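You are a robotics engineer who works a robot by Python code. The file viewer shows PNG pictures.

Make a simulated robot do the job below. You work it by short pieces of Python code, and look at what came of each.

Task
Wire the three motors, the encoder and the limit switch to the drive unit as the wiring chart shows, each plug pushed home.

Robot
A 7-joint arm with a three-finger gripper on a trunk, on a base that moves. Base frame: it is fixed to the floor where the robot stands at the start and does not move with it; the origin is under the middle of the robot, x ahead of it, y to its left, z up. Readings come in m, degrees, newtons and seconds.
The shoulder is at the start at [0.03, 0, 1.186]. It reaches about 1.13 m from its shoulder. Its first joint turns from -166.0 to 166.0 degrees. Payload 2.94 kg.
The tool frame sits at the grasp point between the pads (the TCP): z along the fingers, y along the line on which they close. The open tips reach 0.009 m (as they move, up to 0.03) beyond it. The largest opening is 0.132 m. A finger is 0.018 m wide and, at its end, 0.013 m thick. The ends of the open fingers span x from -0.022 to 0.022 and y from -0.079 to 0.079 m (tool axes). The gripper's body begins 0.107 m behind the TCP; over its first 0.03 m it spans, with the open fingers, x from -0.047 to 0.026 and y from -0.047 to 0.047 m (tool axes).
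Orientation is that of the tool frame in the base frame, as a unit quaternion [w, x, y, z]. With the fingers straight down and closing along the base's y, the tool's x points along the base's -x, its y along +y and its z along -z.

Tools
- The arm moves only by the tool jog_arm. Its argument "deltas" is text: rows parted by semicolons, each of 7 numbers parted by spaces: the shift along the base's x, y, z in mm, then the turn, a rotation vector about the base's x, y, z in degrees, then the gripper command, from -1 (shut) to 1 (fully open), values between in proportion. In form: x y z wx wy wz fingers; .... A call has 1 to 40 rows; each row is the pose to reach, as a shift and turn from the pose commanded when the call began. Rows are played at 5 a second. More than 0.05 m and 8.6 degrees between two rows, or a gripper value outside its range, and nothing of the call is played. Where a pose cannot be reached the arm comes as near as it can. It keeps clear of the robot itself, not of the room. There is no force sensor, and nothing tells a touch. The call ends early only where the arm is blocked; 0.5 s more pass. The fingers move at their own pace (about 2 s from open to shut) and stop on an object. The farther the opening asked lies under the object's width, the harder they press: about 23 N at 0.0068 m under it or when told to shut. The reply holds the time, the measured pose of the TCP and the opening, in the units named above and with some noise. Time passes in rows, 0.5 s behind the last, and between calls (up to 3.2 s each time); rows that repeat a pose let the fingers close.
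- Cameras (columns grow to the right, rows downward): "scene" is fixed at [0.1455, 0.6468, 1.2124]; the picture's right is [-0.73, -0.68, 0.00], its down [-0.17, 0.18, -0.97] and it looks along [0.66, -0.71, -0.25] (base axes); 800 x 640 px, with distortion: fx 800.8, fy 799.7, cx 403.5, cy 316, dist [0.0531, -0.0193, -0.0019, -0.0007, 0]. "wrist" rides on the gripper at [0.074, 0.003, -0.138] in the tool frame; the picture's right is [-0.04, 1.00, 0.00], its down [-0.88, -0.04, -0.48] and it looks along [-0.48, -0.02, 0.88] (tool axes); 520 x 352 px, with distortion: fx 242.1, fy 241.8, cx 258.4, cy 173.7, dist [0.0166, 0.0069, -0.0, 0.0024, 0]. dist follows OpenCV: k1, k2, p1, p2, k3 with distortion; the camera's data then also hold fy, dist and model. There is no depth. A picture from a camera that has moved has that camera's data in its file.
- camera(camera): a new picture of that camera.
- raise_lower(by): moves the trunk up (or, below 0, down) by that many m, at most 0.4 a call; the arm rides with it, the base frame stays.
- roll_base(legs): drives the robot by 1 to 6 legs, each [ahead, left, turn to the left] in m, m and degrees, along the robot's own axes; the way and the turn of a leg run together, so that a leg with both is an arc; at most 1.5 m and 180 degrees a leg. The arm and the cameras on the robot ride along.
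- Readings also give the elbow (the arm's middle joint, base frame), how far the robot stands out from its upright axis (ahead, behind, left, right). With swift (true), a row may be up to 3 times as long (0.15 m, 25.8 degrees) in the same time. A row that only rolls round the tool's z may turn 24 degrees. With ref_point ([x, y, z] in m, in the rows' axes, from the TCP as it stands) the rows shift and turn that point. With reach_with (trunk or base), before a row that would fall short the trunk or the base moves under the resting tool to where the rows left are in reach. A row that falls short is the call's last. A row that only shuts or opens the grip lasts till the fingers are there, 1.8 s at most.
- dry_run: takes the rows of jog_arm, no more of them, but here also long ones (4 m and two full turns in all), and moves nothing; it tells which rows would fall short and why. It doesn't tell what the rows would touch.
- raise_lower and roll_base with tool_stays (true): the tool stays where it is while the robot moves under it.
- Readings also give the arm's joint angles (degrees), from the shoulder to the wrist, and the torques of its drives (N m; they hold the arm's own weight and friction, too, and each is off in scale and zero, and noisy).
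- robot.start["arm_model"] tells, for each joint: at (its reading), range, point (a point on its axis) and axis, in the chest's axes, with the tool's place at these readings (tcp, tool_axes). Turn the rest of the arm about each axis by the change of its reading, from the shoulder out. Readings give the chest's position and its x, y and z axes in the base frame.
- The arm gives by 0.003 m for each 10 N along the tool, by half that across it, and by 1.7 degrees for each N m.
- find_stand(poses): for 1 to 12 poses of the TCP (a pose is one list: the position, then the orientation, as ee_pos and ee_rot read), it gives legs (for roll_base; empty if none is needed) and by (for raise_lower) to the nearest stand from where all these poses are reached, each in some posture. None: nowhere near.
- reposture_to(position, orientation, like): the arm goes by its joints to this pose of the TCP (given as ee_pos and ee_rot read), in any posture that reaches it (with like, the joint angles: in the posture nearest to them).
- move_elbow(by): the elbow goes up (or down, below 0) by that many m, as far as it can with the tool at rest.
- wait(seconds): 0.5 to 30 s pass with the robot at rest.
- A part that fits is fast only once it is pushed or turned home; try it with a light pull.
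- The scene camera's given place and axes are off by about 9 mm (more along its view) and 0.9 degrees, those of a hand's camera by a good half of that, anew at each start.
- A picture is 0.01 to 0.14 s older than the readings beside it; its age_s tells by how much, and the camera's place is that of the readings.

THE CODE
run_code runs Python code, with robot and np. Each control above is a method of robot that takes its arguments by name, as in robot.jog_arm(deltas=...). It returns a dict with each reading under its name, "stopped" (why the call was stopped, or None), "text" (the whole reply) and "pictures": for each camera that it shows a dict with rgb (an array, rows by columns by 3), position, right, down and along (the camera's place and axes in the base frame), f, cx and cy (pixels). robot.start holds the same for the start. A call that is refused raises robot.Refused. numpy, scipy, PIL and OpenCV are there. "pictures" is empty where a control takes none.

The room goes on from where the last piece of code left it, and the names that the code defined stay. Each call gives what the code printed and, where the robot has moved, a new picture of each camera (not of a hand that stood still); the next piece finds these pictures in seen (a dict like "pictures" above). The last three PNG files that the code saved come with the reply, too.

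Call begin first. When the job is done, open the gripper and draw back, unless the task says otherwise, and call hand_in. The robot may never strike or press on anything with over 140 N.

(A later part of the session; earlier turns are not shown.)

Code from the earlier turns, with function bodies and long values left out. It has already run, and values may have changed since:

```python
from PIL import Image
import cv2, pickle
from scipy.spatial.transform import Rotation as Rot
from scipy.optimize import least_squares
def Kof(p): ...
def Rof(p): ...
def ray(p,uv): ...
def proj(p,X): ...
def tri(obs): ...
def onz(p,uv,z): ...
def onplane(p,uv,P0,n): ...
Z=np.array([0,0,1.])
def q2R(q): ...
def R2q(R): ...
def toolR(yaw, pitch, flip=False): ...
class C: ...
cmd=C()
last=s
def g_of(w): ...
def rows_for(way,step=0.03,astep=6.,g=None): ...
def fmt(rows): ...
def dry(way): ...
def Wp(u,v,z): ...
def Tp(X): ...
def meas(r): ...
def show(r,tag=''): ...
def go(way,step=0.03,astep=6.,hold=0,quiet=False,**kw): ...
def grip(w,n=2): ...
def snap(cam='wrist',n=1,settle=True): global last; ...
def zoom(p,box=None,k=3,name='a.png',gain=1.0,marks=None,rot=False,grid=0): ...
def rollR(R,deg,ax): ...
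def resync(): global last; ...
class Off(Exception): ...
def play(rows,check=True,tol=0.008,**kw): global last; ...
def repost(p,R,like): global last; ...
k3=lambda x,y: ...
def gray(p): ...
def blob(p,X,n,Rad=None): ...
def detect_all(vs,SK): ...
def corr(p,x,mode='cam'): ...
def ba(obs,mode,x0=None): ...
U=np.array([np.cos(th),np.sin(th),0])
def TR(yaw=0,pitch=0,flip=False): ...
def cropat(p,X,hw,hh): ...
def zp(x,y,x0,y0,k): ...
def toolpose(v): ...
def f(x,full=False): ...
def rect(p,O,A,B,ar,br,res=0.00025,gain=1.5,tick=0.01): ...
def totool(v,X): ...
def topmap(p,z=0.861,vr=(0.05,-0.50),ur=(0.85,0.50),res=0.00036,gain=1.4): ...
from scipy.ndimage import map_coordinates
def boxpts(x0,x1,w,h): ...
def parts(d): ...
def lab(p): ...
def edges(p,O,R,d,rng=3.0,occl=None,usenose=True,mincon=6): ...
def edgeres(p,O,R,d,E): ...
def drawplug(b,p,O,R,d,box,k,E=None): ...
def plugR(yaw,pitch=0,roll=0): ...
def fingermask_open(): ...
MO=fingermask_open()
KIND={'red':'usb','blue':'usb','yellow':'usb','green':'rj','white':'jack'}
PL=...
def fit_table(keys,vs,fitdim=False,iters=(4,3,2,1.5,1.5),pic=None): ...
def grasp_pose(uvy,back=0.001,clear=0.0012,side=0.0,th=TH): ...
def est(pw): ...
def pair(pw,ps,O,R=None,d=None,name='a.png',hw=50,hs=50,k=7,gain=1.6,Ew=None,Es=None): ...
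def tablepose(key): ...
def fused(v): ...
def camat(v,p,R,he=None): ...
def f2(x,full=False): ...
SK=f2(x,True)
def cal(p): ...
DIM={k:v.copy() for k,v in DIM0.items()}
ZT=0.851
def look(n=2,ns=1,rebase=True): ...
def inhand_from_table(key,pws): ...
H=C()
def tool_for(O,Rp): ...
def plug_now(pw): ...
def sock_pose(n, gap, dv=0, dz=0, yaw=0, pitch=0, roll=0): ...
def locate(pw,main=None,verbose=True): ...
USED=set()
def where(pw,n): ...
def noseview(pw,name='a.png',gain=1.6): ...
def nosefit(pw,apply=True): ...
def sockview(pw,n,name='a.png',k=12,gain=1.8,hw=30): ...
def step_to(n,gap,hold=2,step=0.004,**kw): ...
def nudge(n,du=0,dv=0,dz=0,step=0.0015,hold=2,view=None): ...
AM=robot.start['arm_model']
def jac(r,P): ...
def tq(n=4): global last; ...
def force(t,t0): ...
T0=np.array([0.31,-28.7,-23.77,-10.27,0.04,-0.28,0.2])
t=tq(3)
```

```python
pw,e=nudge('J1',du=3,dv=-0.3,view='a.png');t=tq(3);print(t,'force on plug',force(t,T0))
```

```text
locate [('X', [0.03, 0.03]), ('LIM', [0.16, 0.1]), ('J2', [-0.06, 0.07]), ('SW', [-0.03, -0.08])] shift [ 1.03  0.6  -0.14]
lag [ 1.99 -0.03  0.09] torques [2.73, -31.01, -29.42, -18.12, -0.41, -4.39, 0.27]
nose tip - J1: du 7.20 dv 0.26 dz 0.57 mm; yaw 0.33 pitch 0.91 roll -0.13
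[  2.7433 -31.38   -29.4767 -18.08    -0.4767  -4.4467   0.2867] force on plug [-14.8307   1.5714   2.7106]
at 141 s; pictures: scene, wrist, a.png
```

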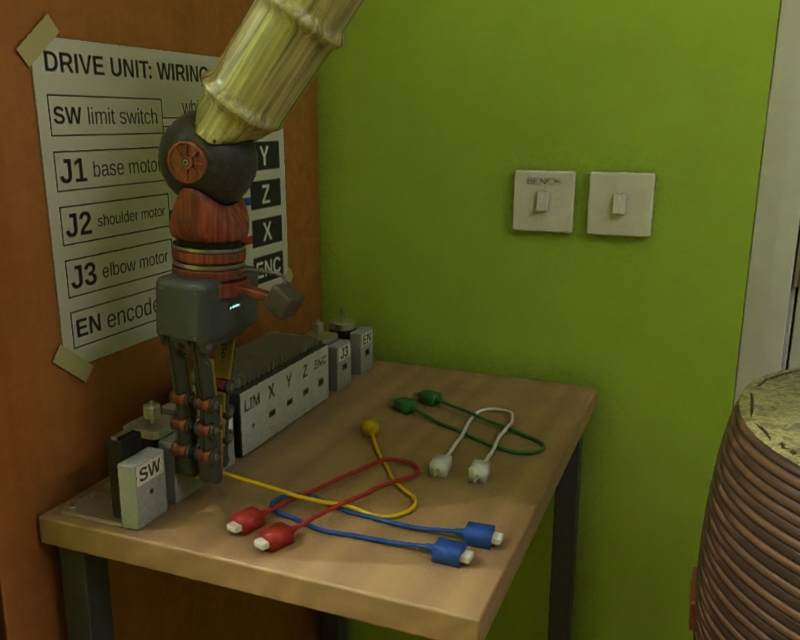

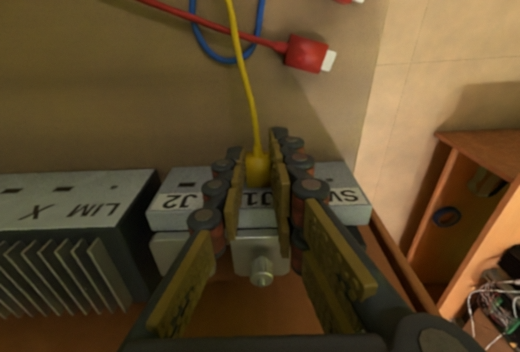

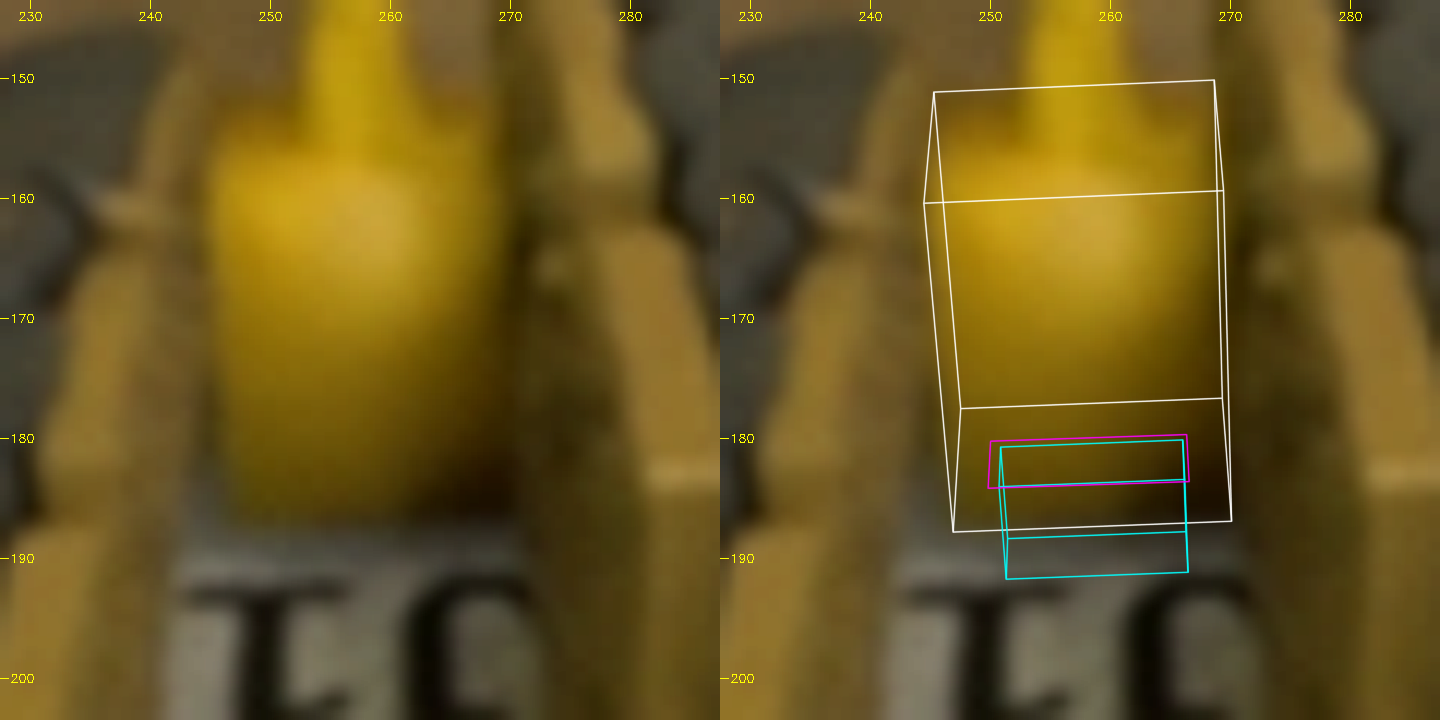

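```python
pw,e=nudge('J1',du=2);t=tq(2);print(t,'force on plug',force(t,T0))
pw,e=nudge('J1',du=-5);t=tq(2);print(t,'force on plug',force(t,T0))
pw,e=nudge('J1',du=-3.5,view='a.png');t=tq(2);print(t,'force on plug',force(t,T0))
```

```text
locate [('X', [0.02, 0.04]), ('LIM', [0.17, 0.0]), ('J2', [-0.04, -0.02]), ('SW', [-0.17, -0.07])] shift [ 0.27 -0.17 -1.01]
lag [1.75 0.05 0.05] torques [2.28, -31.83, -30.58, -19.3, -0.44, -5.21, 0.32]
nose tip - J1: du 7.37 dv 0.20 dz 0.44 mm; yaw 0.33 pitch 1.06 roll -0.16
[  2.455 -32.02  -30.525 -19.395  -0.405  -5.225   0.275] force on plug [-17.3824   0.6376   3.2075]
locate [('X', [-0.04, -0.11]), ('LIM', [0.08, -0.0]), ('J2', [0.05, 0.04]), ('SW', [0.0, 0.08])] shift [ 0.2   0.54 -0.1 ]
lag [-4.76  0.19  0.42] torques [2.21, -31.01, -26.38, -13.77, -0.29, -2.26, 0.22]
nose tip - J1: du 7.39 dv 0.08 dz 0.34 mm; yaw 0.41 pitch 0.49 roll -0.11
[  2.235 -30.585 -26.63  -13.94   -0.38   -2.105   0.315] force on plug [-6.5532  2.0669  0.2393]
locate [('X', [0.09, -0.1]), ('LIM', [0.09, 0.02]), ('J2', [-0.04, 0.04]), ('SW', [-0.12, 0.03])] shift [ 0.46  0.1  -0.84]
lag [-3.44 -0.12  0.16] torques [1.8, -31.1, -25.06, -10.56, -0.27, -0.08, 0.27]
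nose tip - J1: du 7.47 dv 0.14 dz 0.35 mm; yaw 0.29 pitch 0.18 roll -0.10
[  2.135 -31.06  -25.23  -10.81   -0.275  -0.025   0.25 ] force on plug [ 1.2023  2.5903 -4.3151]
at 148 s; pictures: scene, wrist, a.png
```

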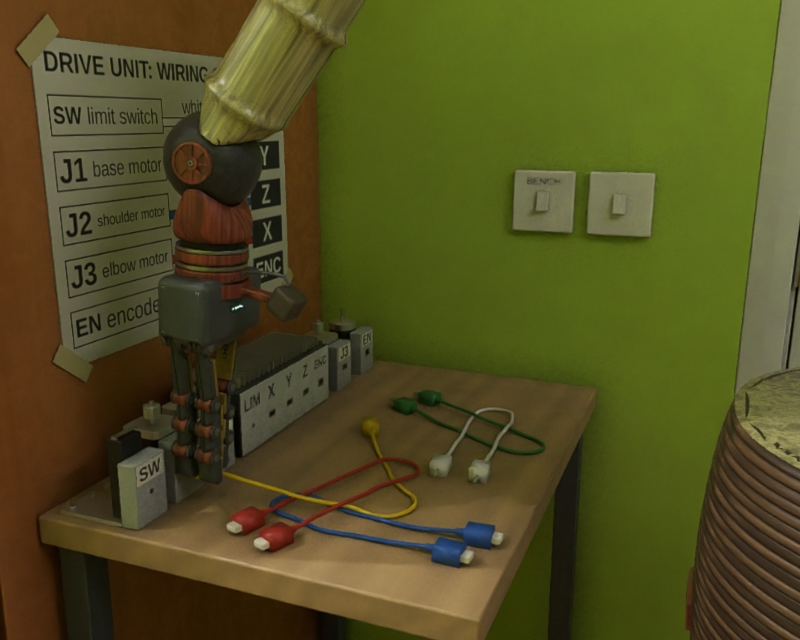

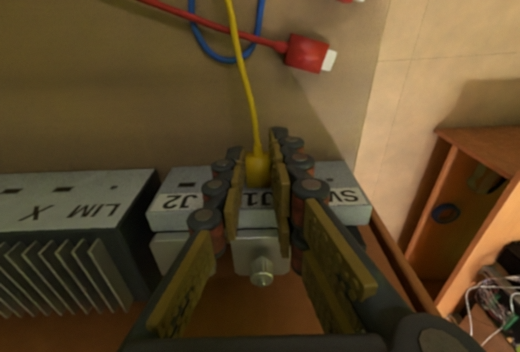

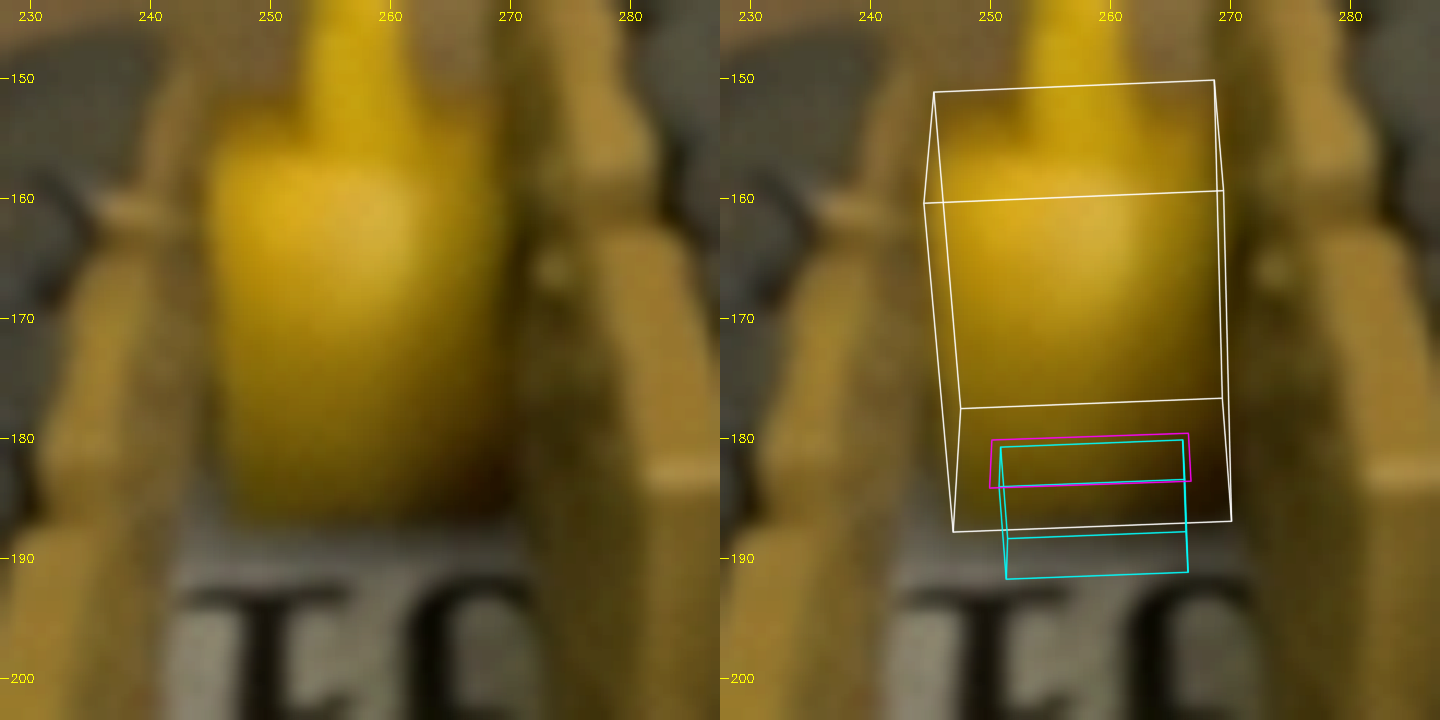

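```python
pw,e=nudge('J1',du=-1.8,dz=-0.8,dv=0.6);t=tq(2);print(t,'force on plug',force(t,T0))
pw,e=nudge('J1',du=7);t=tq(2);print(t,'force on plug',force(t,T0))
pw,e=nudge('J1',du=-4.8);t=tq(2);print(t,'force on plug',force(t,T0))
grip(0.026,n=4)
go([(cmd.p-U*0.003,cmd.R),(cmd.p-U*0.006+Z*0.03,cmd.R,None,0.01),(cmd.p-U*0.05+Z*0.07,cmd.R,g_of(0.04))])
USED.add('J1')
go([(Wp(0.74,-0.16,0.99),TR(0,0))],hold=2)
pw,ps=look(ns=3)
def seatview(n,ps,d,name='a.png'):
    O=SK[n];R=plugR(0);c=np.round(proj(ps,O-U*0.008)[0]).astype(int);bx=(c[0]-35,c[1]-30,c[0]+35,c[1]+30)
    b0=zoom(ps,bx,10,None,2.0);b=drawplug(b0.copy(),ps,O,R,d,bx,10);im=np.hstack([b0,b])
    if name: Image.fromarray(im).save(name)
    return im
seatview('J1',ps,H.d)
```

```text
locate [('X', [-0.03, -0.02]), ('LIM', [0.05, 0.08]), ('J2', [0.08, 0.06]), ('SW', [-0.17, -0.06])] shift [ 0.59 -0.52 -0.17]
lag [-1.63  0.65 -0.77] torques [0.8, -29.59, -23.73, -9.26, -0.12, 0.61, 0.21]
nose tip - J1: du 7.40 dv 0.10 dz 0.45 mm; yaw 0.24 pitch -0.06 roll -0.03
[  0.925 -29.815 -23.735  -8.955  -0.12    0.645   0.235] force on plug [ 3.5258  1.5773 -3.2632]
locate [('X', [-0.08, 0.06]), ('LIM', [0.19, 0.08]), ('J2', [0.03, -0.0]), ('SW', [-0.18, -0.19])] shift [ 0.04 -0.31 -0.8 ]
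lag [ 6.63 -0.04 -0.42] torques [1.69, -30.37, -28.04, -16.1, -0.26, -3.23, 0.28]
nose tip - J1: du 7.45 dv 0.10 dz 0.48 mm; yaw 0.26 pitch 0.66 roll -0.11
[  1.28  -30.69  -28.42  -16.395  -0.265  -3.365   0.29 ] force on plug [-10.8066   0.3919   1.3427]
locate [('X', [0.12, -0.16]), ('LIM', [0.07, 0.01]), ('J2', [0.03, 0.04]), ('SW', [-0.12, 0.08])] shift [ 0.45  0.63 -1.17]
lag [-4.53  0.02  0.35] torques [1.6, -30.31, -24.95, -11.54, -0.14, -0.88, 0.2]
nose tip - J1: du 7.39 dv 0.11 dz 0.38 mm; yaw 0.29 pitch 0.20 roll -0.11
[  1.5   -30.07  -25.41  -11.77   -0.15   -0.82    0.245] force on plug [-1.7977  1.2697 -1.5136]
grip t 157.9 T [ 0.8087 -0.0538  0.908 ] err mm [ 0.7 -0.2  2.2] rot err [-0.01  0.12 -0.04] w 0.0261 q [-8.3, 26.7, 26.3, 89.7, -1.5, 32.3, 8.4] stop None
 t 160.2 T [ 0.7593 -0.055   0.978 ] err mm [ 1.3 -1.5  2.2] rot err [-0.15  0.03 -0.05] w 0.0399 q [-8.9, 15.5, 25.9, 98.4, -1.5, 35.2, 9.0] stop None
 t 161.7 T [ 0.7425 -0.1605  0.9902] err mm [ 2.5 -0.5  0.2] rot err [ 0.22 -0.04 -0.37] w 0.0399 q [2.5, 14.7, 25.0, 98.6, 0.4, 41.4, -3.3] stop None
TCP [ 0.7409 -0.1603  0.9905] -cmd [ 0.9 -0.3  0.5] rot [ 0.27 -0.14 -0.35] w 0.0399
at 162 s; pictures: scene, wrist, a.png
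```

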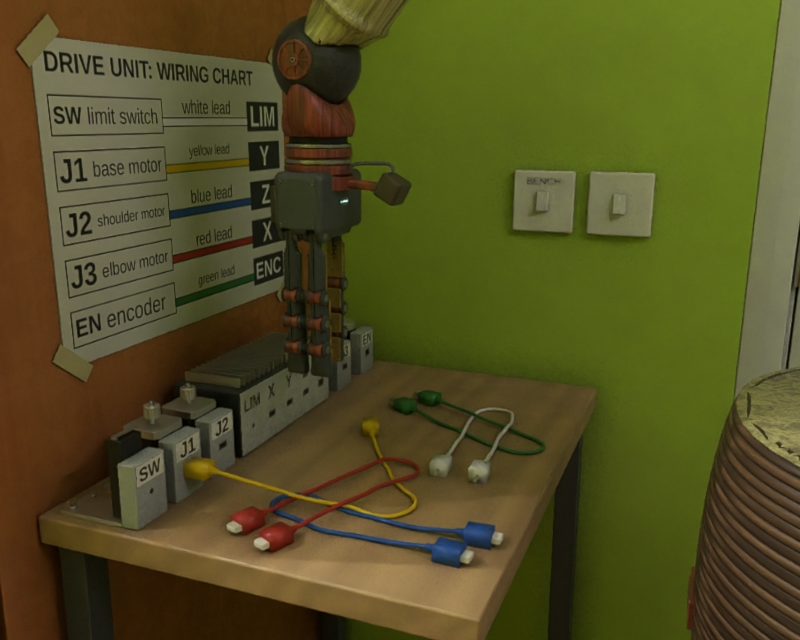

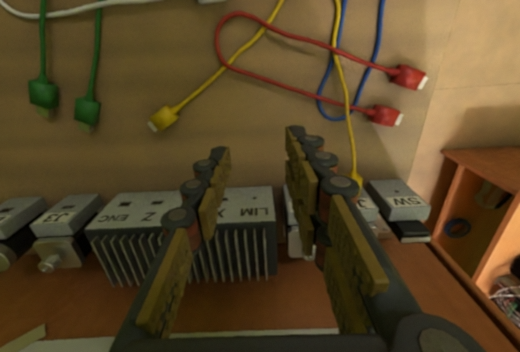

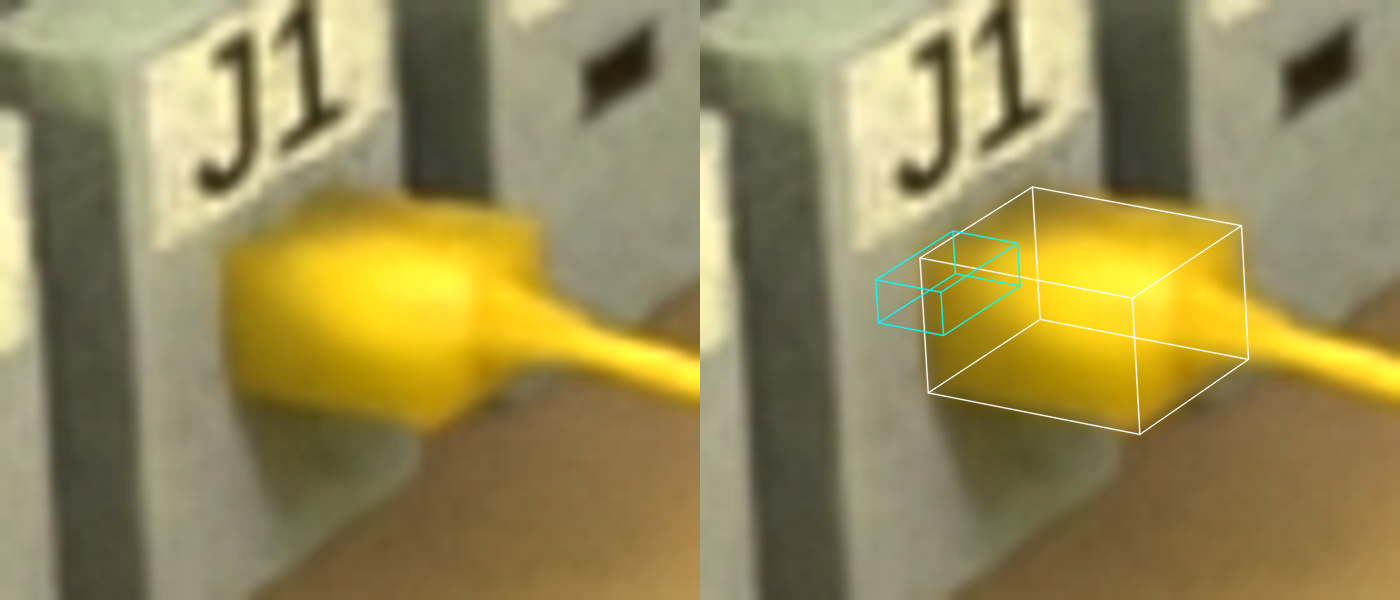

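```python
def fingermask(w):
    m=np.zeros((352,520),np.uint8);s_=(w-0.0296)*1000*0.62
    if w>0.1: return MO
    cv2.fillPoly(m,[np.array([(239-s_,143),(215-s_,143),(185-s_,180),(165-s_,212),(105,352),(200,352),(228-s_,240),(240-s_,190)],np.int32)],1)
    cv2.fillPoly(m,[np.array([(276+s_,123),(302+s_,123),(335+s_,160),(350+s_,195),(460,352),(310,352),(290+s_,255),(274+s_,165)],np.int32)],1)
    m[328:]=1;return m
def fit1(key,vs,init=None,iters=(5,4,3,2,1.5,1.5),pic='a.png',free=False):
    d=DIM[KIND[key[:-1]]];x=np.r_[np.array(PL[key] if init is None else init,float),0,0,0]
    def unp(x): return Wp(x[0],x[1],ZT+d[2]/2+x[3]),plugR(x[2],x[4],x[5]),d
    for rng in iters:
        Es=[(v,edges(v,*unp(x),rng,fingermask(v['w']) if v['rgb'].shape[0]==352 else None,usenose=KIND[key[:-1]]=='usb',mincon=5)) for v in vs]
        x_0=x.copy()
        ff=lambda x:np.concatenate([edgeres(v,*unp(x),E) for v,E in Es]+[(x[:3]-x_0[:3])*np.array([100,100,0.03]),x[3:]*(np.array([100,0.03,0.03]) if free else np.array([1e5,100,100]))])
        x=least_squares(ff,x,loss='soft_l1',f_scale=0.4,x_scale=[0.001,0.001,2,0.001,2,2]).x
    print(key,x,'rms %.2f'%np.sqrt(np.mean(ff(x)**2)),[len(E) for v,E in Es])
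    if not free: PL[key]=list(x[:3])
    if pic:
        T=[]
        for v,E in Es:
            O,R,dd=unp(x);c=np.round(proj(v,O-R[:,0]*0.008)[0]).astype(int);bx=(c[0]-32,c[1]-32,c[0]+32,c[1]+32)
            T.append(drawplug(zoom(v,bx,6,None,1.6),v,O,R,dd,bx,6,E))
        Image.fromarray(np.hstack(T)).save(pic)
    return x
def guess(v,front,rear):
    a=Tp(onz(v,front,ZT+0.010));b=Tp(onz(v,rear,ZT+0.010));return [a[0],a[1],np.degrees(np.arctan2(a[1]-b[1],a[0]-b[0]))]
key='yellow2';g0=guess(pw,(155,125),(173,113));print(g0)
fit1(key,[pw,ps],g0,pic=None)
pw_a,ps_a=pw,ps
def hover(key,h=0.024,w=0.030,via=0.09,**kw):
    p,R=grasp_pose(PL[key],**kw)
    go([(p+Z*via,R,g_of(w)),(p+Z*h,R)],hold=3,quiet=True);return look(ns=0)[0]
pw=hover(key,back=0.002);fit1(key,[pw,pw_a,ps_a],iters=(3,2,1.5))
```

```text
[np.float64(0.7419482415923273), np.float64(-0.27519735572361187), np.float64(-62.03461583004298)]
yellow2 [  0.7381  -0.2704 -60.0579   0.       0.      -0.    ] rms 0.14 [30, 17]
TCP [ 0.7235 -0.247   0.9061] -cmd [-1.5  0.5 -0.7] rot [-0.07  0.42 -0.06] w 0.03
yellow2 [  0.738   -0.2701 -60.4516   0.       0.      -0.    ] rms 0.15 [38, 30, 17]
at 166 s; pictures: scene, wrist, a.png
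```

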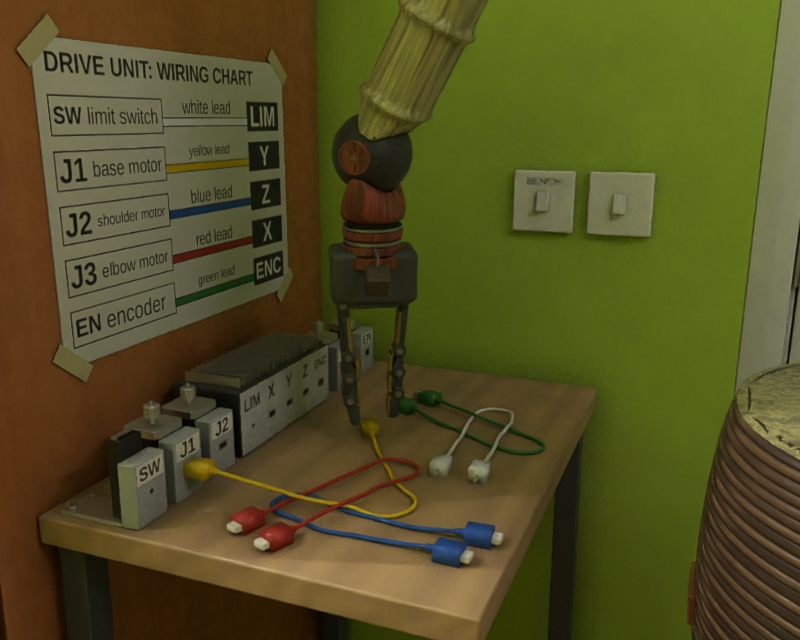

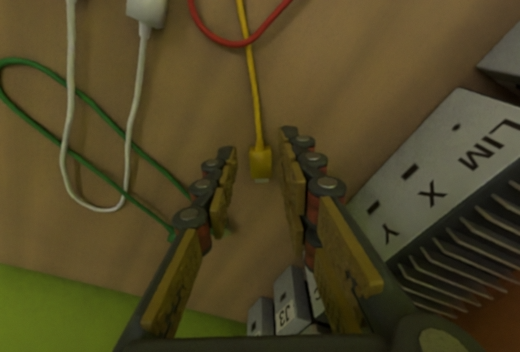

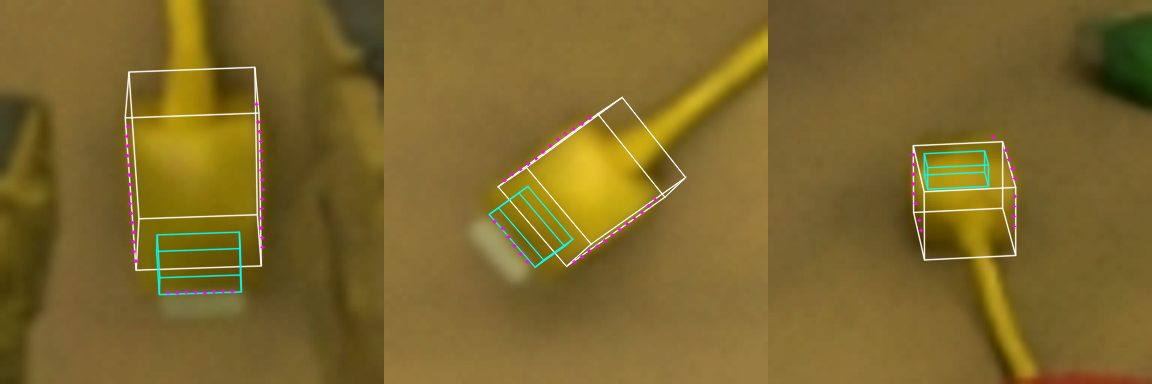

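```python
import io,contextlib
def support(key,vs,x):
    d=DIM[KIND[key[:-1]]];O,R=Wp(x[0],x[1],ZT+d[2]/2),plugR(x[2]);sc=0
    for v in vs:
        E=edges(v,O,R,d,1.5,fingermask(v['w']) if v['rgb'].shape[0]==352 else None,usenose=True,mincon=4)
        if E:
            w=np.array([e[4] for e in E]);rr=edgeres(v,O,R,d,E)/w;sc+=np.sum(w*np.exp(-0.5*(rr/0.5)**2))
    return sc
def fitm(key,vs,init=None,offs=(-5,-2.5,0,2.5,5),pic='a.png'):
    x0=np.array(PL[key] if init is None else init,float);best=[]
    for o in offs:
        a=np.radians(x0[2])
        with contextlib.redirect_stdout(io.StringIO()):
            x=fit1(key,vs,x0+np.array([np.cos(a),np.sin(a),0])*o/1000,iters=(3,2,1.5),pic=None)
        best.append((support(key,vs,x),x[:3]))
    print([round(b[0],1) for b in best]);best.sort(key=lambda b:-b[0])
    return fit1(key,vs,best[0][1],iters=(1.5,),pic=pic)
fitm(key,[pw,pw_a,ps_a])
```

```text
[np.float64(45.2), np.float64(45.2), np.float64(45.2), np.float64(45.2), np.float64(44.5)]
yellow2 [  0.738   -0.2701 -60.441    0.       0.      -0.    ] rms 0.15 [38, 30, 17]
at 166 s; pictures: a.png
```

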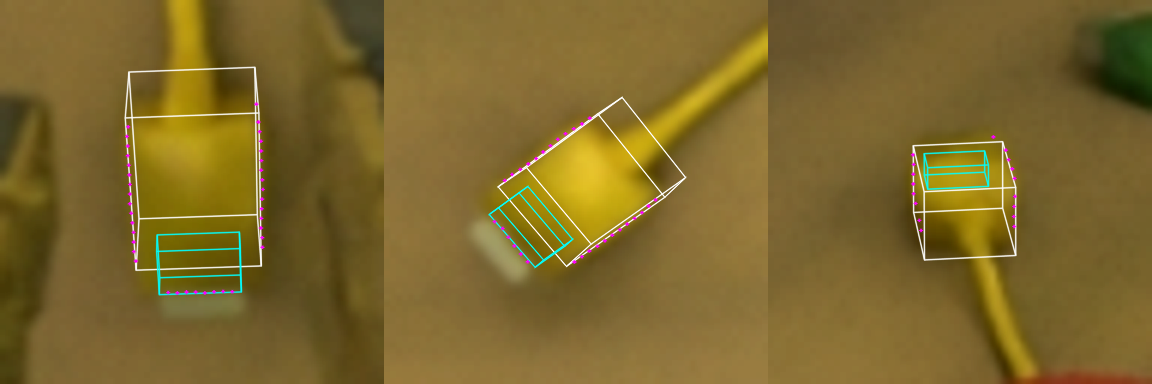

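```python
def edges(p,O,R,d,rng=3.0,occl=None,usenose=True,mincon=6):
    ps=parts(d);uvs=[proj(p,O+q@R.T) for q in ps]
    hulls=[cv2.convexHull(u.astype(np.float32),returnPoints=False)[:,0] for u in uvs]
    polys=[u[h].astype(np.float32) for u,h in zip(uvs,hulls)]
    Lb=lab(p);out=[];Hh,Ww=Lb.shape[:2];behind=(p['position']-O)@R[:,0]<0
    for k in ((0,1) if (usenose and rng<=1.6) else (0,)):
        h=hulls[k];cen=polys[k].mean(0)
        for a,b in zip(h,np.roll(h,-1)):
            A,B=uvs[k][a],uvs[k][b];ln=np.linalg.norm(B-A)
            if ln<3.5: continue
            nr=np.array([(B-A)[1],-(B-A)[0]])/ln
            if nr@((A+B)/2-cen)<0: nr=-nr
            for t in np.linspace(1.5/ln,1-1.5/ln,max(1,int((ln-3)/1.5)+1)):
                c=A+(B-A)*t
                if not(rng+2<c[0]<Ww-rng-3 and rng+2<c[1]<Hh-rng-3): continue
                if any(cv2.pointPolygonTest(polys[j],(float(c[0]),float(c[1])),True)>-1.5 for j in range(3) if j!=k and not(k==0 and j==1 and behind)): continue
                if occl is not None and occl[int(c[1]),int(c[0])]: continue
                ss=np.arange(-rng-0.75,rng+0.76,0.25);xy=c+ss[:,None]*nr
                pr=np.array([map_coordinates(Lb[:,:,ch],[xy[:,1],xy[:,0]],order=1) for ch in range(3)]).T
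                g=np.linalg.norm(pr[6:]-pr[:-6],axis=1);sm=ss[3:-3]
                i=np.argmax(g*np.exp(-0.5*(sm/(1.3*rng))**2))
                if g[i]<mincon or i==0 or i==len(g)-1: continue
                w=np.clip(g-0.6*g[i],0,None)*(abs(sm-sm[i])<1.5)
                out.append((k,a,b,c+nr*(w@sm/w.sum()),min(1,g[i]/15)))
    return out
fitm(key,[pw,pw_a,ps_a])
```

```text
[np.float64(45.2), np.float64(47.4), np.float64(46.9), np.float64(51.4), np.float64(51.3)]
yellow2 [  0.7403  -0.2743 -60.7181  -0.      -0.      -0.    ] rms 0.18 [46, 45, 22]
at 166 s; pictures: a.png
```

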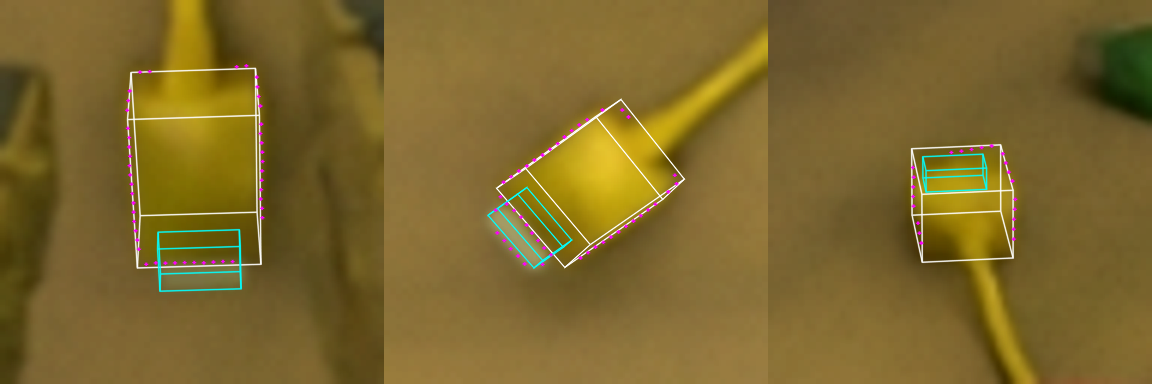

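```python
def lookl(n=2):
    v=snap(n=n);want=cmd.p.copy();pw=locate(cal(v),None,False);print('TCP',Tp(cmd.p),'-cmd',(Tp(cmd.p-want)*1000).round(1),'w',pw['w'],pw['ob']);return pw
def descend(key,back=0.0025,pic='a.png',**kw):
    p,R=grasp_pose(PL[key],back=back,**kw)
    go([(p+Z*0.018,R),(p+Z*0.006,R,None,0.006),(p+Z*0.0005,R,None,0.003)],hold=2,quiet=True)
    pws=[lookl()]
    fit1(key,[pws[-1]],iters=(2,1.5),pic=None)
    p2,_=grasp_pose(PL[key][:2]+[np.degrees(np.arctan2(-Tp(cmd.R[:,0])[1],-Tp(cmd.R[:,0])[0]))],back=back,**kw)
    e=p2-cmd.p;print('grasp error (tool mm)',(e@cmd.R*1000).round(1))
    if np.abs(e@cmd.R).max()>0.0008 and np.linalg.norm(e)<0.004:
        go([(p2,cmd.R)],hold=2,quiet=True);pws=[lookl()];fit1(key,[pws[-1]],iters=(2,1.5),pic=None)
        print('grasp error (tool mm)',((p2-cmd.p)@cmd.R*1000).round(1))
    fit1(key,[pws[-1]],iters=(1.5,),pic=pic)
    return pws
YH=-0.0004
def close(key,pws,lift=0.035):
    grip(0.0,n=5);pws=pws+[lookl()]
    H.O,H.R,H.d=inhand_from_table(key,pws);H.key=key
    H.O[1]=YH
    # the pads square the plug up: keep only the pitch
    ex=H.R[:,0].copy();ex[1]=0;ex/=np.linalg.norm(ex);ey=np.array([0,1.,0]);H.R=np.array([ex,ey,np.cross(ex,ey)]).T
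    print('in hand',H.O*1000,'pitch',np.degrees(np.arctan2(ex[2],-ex[0])))
    if lift: go([(cmd.p+Z*lift,cmd.R,None,0.012)],hold=1,quiet=True)
print('first plug had',H.O*1000,H.R)
pws=descend(key);close(key,pws)
pw=lookl();noseview(pw,'b.png')
```

```text
first plug had [-22.1227  -0.3763  27.2586] [[-0.9963 -0.0016 -0.0863]
 [-0.0015  1.     -0.0014]
 [ 0.0863 -0.0013 -0.9963]]
TCP [ 0.7275 -0.252   0.8842] -cmd [ 0.4 -1.1  0.9] w 0.03 ['J3', 'Y', 'X', 'LIM']
yellow2 [  0.7407  -0.2741 -59.0984   0.       0.      -0.    ] rms 0.16 [51]
grasp error (tool mm) [1.3 0.7 1.3]
TCP [ 0.7267 -0.2503  0.8828] -cmd [-0.9  0.3 -0. ] w 0.03 ['J3', 'Y', 'X', 'LIM']
yellow2 [  0.7406  -0.274  -59.048   -0.       0.      -0.    ] rms 0.13 [52]
grasp error (tool mm) [-0.7  0.6  0. ]
yellow2 [  0.7406  -0.274  -59.0477  -0.       0.      -0.    ] rms 0.12 [52]
grip t 170.9 T [ 0.7294 -0.2502  0.8838] err mm [2.7 0.2 1. ] rot err [-0.09  0.07 -0.04] w 0.0178 q [10.2, 21.1, 32.4, 97.3, -8.5, 26.0, 57.2] stop None
TCP [ 0.7276 -0.2502  0.8821] -cmd [ 1.   0.1 -0.6] w 0.0178 ['J3', 'Y', 'X', 'LIM']
[[-25.2213   0.5096  27.0398]
 [-24.8982  -0.3795  26.4044]]
in hand [-25.0598  -0.4     26.7221] pitch 4.965940519981313
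TCP [ 0.7272 -0.2503  0.9167] -cmd [-0.4 -0.1 -0.5] w 0.0178 ['J3', 'Y', 'X', 'LIM']
at 173 s; pictures: scene, wrist, a.png, b.png
```

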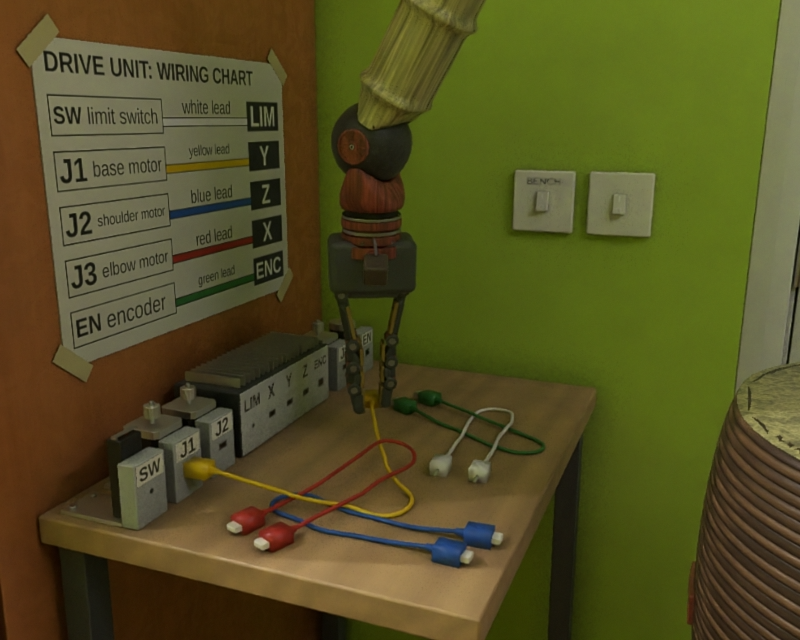

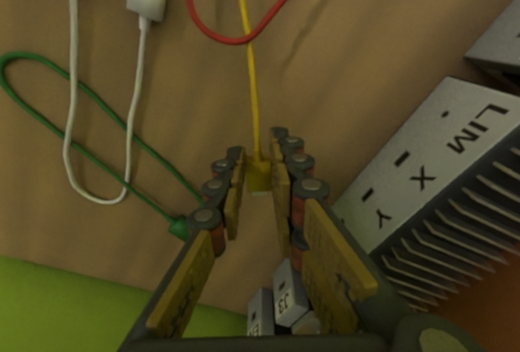

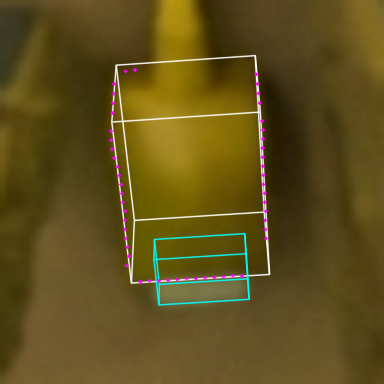

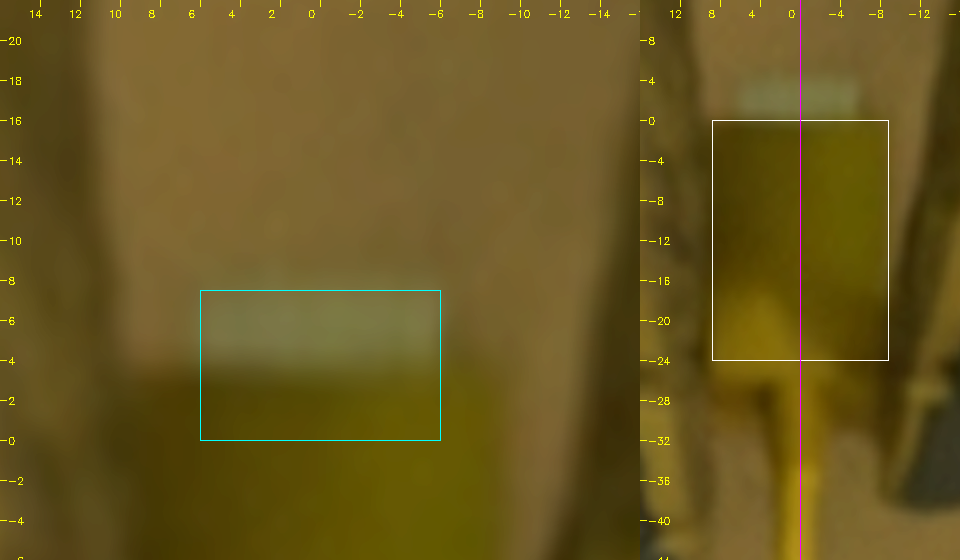

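```python
DV0,DZ0=0.1,0.4
def approach(n,way=(),first=0.018,pic='a.png',fit=True):
    go(list(way)+[sock_pose(n,first+0.004,dz=0.010),sock_pose(n,first,dz=DZ0/1000)],step=0.02,hold=2,quiet=True)
    pw=locate(cal(snap(n=3)),n);where(pw,n)
    if fit: nosefit(pw,True)
    noseview(pw,'b.png')
    pw,e=step_to(n,0.009,dv=DV0/1000,dz=DZ0/1000)
    return align(n,pw,e,pic=pic)
def align(n,pw,e,gap=3.5,pic='a.png',tol=0.3):
    for i in range(4):
        c=np.array([-gap,DV0,DZ0])-e
        if abs(c[0])<1.2 and abs(c[1])<tol and abs(c[2])<tol+0.05: break
        pw,e=nudge(n,c[0] if abs(c[0])>1.2 else 0.2,c[1],c[2],step=0.003)
    sockview(pw,n,pic);return pw,e
pw,e=approach('Y',[tool_for(Wp(0.775,-0.262,0.893),plugR(-25))])
```

```text
locate [('J3', [0.06, 0.13]), ('ENC', [0.08, -0.05]), ('Y', [-0.01, -0.01]), ('LIM', [0.07, -0.18]), ('J2', [-0.01, 0.16])] shift [ 0.2   0.94 -0.29]
nose tip - Y: du -17.75 dv 0.67 dz 0.84 mm; yaw -0.15 pitch 0.14 roll 0.35
nose: y centre 0.13 width 12.29 (con 2 3); tip 8.03 (model 7.50, con 4); body edge 3.69 (con 5)
locate [('J3', [0.03, 0.16]), ('ENC', [0.09, -0.02]), ('LIM', [-0.04, -0.01]), ('J2', [0.01, -0.01])] shift [0.76 0.48 0.13]
nose tip - Y: du -9.76 dv -0.29 dz 0.79 mm; yaw -0.12 pitch 0.02 roll -0.07
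locate [('J3', [-0.11, -0.08]), ('ENC', [0.09, -0.13]), ('LIM', [0.11, 0.11]), ('J2', [-0.07, 0.1])] shift [-0.08  0.12  0.15]
lag [-0.5   0.32  0.24] torques [0.21, -28.74, -23.96, -10.1, 0.11, -0.18, 0.15]
nose tip - Y: du -2.97 dv -0.23 dz 0.20 mm; yaw -0.10 pitch -0.05 roll -0.12
locate [('J3', [-0.1, -0.08]), ('ENC', [0.07, -0.13]), ('LIM', [0.11, 0.11]), ('J2', [-0.07, 0.09])] shift [-0.08  0.11  0.16]
lag [0.21 0.33 0.19] torques [0.41, -29.28, -23.64, -10.49, 0.07, -0.26, 0.14]
nose tip - Y: du -2.98 dv -0.23 dz 0.21 mm; yaw -0.10 pitch -0.05 roll -0.12
locate [('J3', [-0.01, -0.1]), ('ENC', [0.03, -0.09]), ('LIM', [0.14, 0.09]), ('J2', [-0.08, 0.09])] shift [ 0.01  0.5  -0.09]
lag [ 0.46 -0.25 -0.1 ] torques [0.21, -28.79, -23.97, -10.08, 0.04, -0.31, 0.24]
nose tip - Y: du -3.23 dv 0.36 dz 0.49 mm; yaw -0.09 pitch -0.05 roll -0.11
at 182 s; pictures: scene, wrist, b.png, a.png
```

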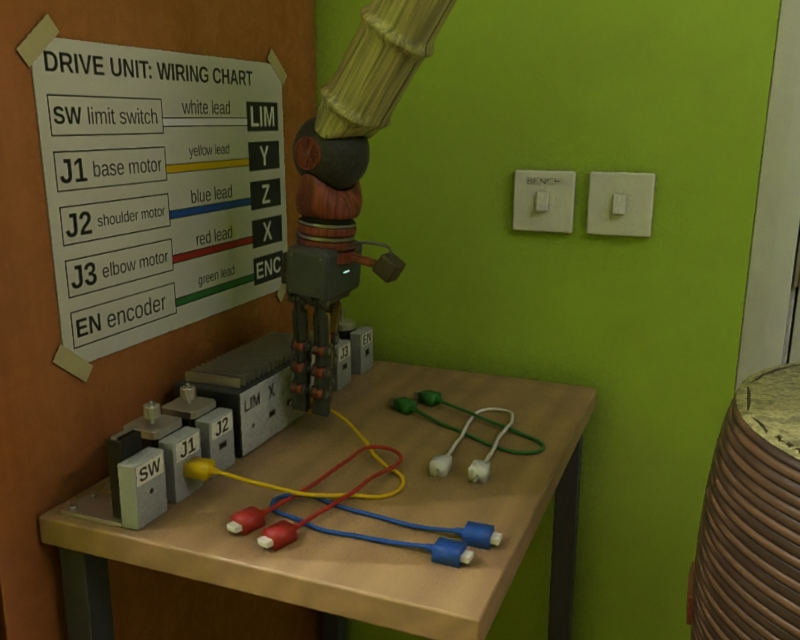

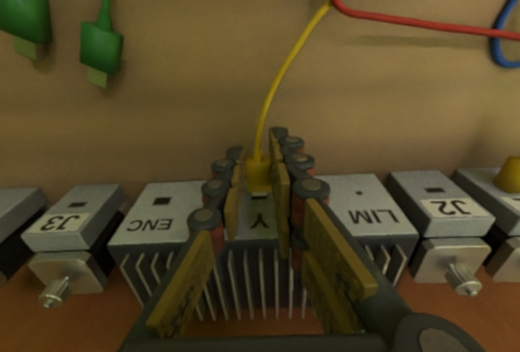

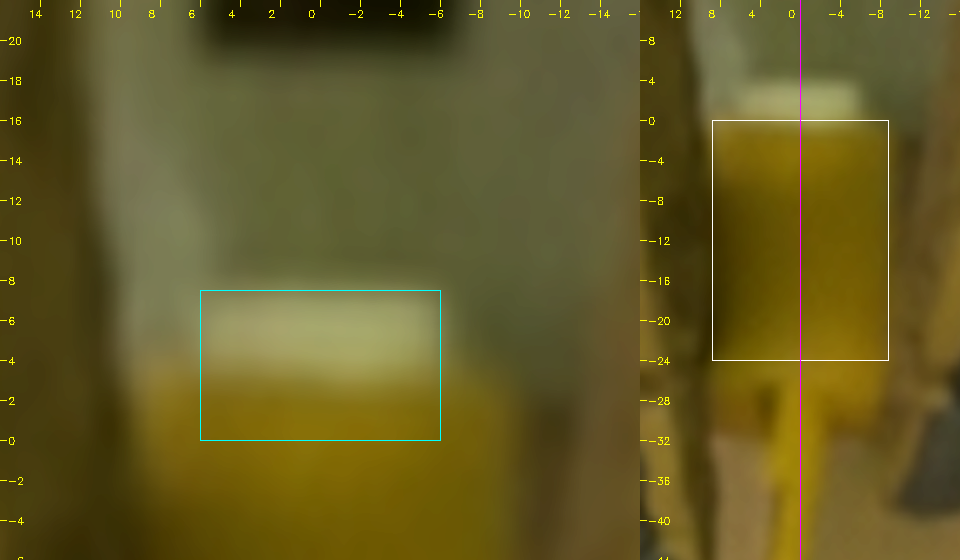

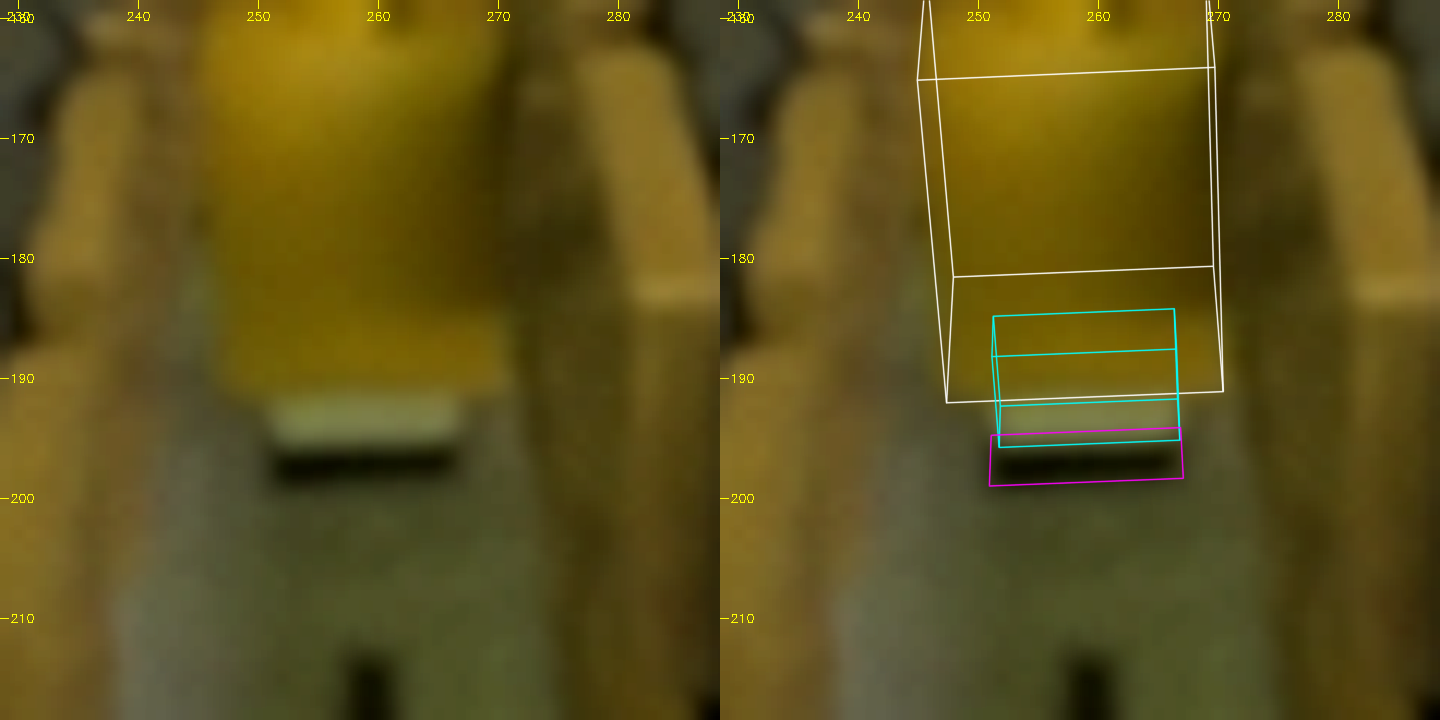

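```python
def qnudge(n,du=0,dv=0,dz=0,step=0.0015):
    go([(cmd.p+Wp(du,dv,dz)/1000,cmd.R)],step=step,hold=2,quiet=True)
    t=tq(3);pw=locate(cal(snap(n=1,settle=False)),n,False)
    O,R=plug_now(pw);e=Tp(O+R[:,0]*H.d[3]-SK[n])*1000;F=force(t,H.T0)
    print('move %5.1f %4.1f %4.1f | depth %.2f dv %.2f dz %.2f | F'%(du,dv,dz,*e),F.round(1),pw['ob']);return pw,e,F
def push(n,e,first=True,fmax=16,steps=9):
    if first: H.T0=tq(3)
    Ln=H.d[3]*1000;F=np.zeros(3);pw=None
    for i in range(steps):
        du=(-e[0]+1.8) if e[0]<-0.5 else 2.5
        dz=float(np.clip(F[2]+0.22*F[0],-3,3)*0.25) if e[0]>1 and abs(F[2]+0.22*F[0])>1.2 else 0
        dv=float(np.clip(F[1],-3,3)*0.25) if e[0]>1 and abs(F[1])>1.5 else 0
        pw,e,F=qnudge(n,du,dv,dz)
        if -F[0]>7 and e[0]<0.9: print('BLOCKED at the face');return pw,e,F,False
        if -F[0]>fmax: break
    ok=e[0]>Ln-1.0;print('home' if ok else 'NOT home');return pw,e,F,ok
pw,e,F,ok=push('Y',e);sockview(pw,'Y')
```

```text
move   5.0  0.0  0.0 | depth 1.08 dv 0.42 dz 0.38 | F [-3.1 -0.7 -0.2] ['J3', 'ENC', 'LIM', 'J2']
move   2.5  0.0  0.0 | depth 2.40 dv 0.29 dz 0.38 | F [-6.6 -0.1  0.8] ['J3', 'ENC', 'LIM', 'J2']
move   2.5  0.0  0.0 | depth 3.83 dv 0.41 dz 0.14 | F [-10.2  -0.7   3.7] ['J3', 'ENC', 'LIM', 'J2']
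move   2.5  0.0  0.4 | depth 7.03 dv 0.45 dz 0.17 | F [-7.3 -0.5  0.6] ['J3', 'ENC', 'LIM', 'J2']
move   2.5  0.0  0.0 | depth 7.68 dv 0.42 dz 0.16 | F [-10.3  -1.7   1.5] ['J3', 'ENC', 'LIM', 'J2']
move   2.5 -0.4  0.0 | depth 7.86 dv 0.51 dz -0.19 | F [-17.3   0.5   3.8] ['J3', 'ENC', 'LIM', 'J2']
home
at 198 s; pictures: scene, wrist, a.png
```

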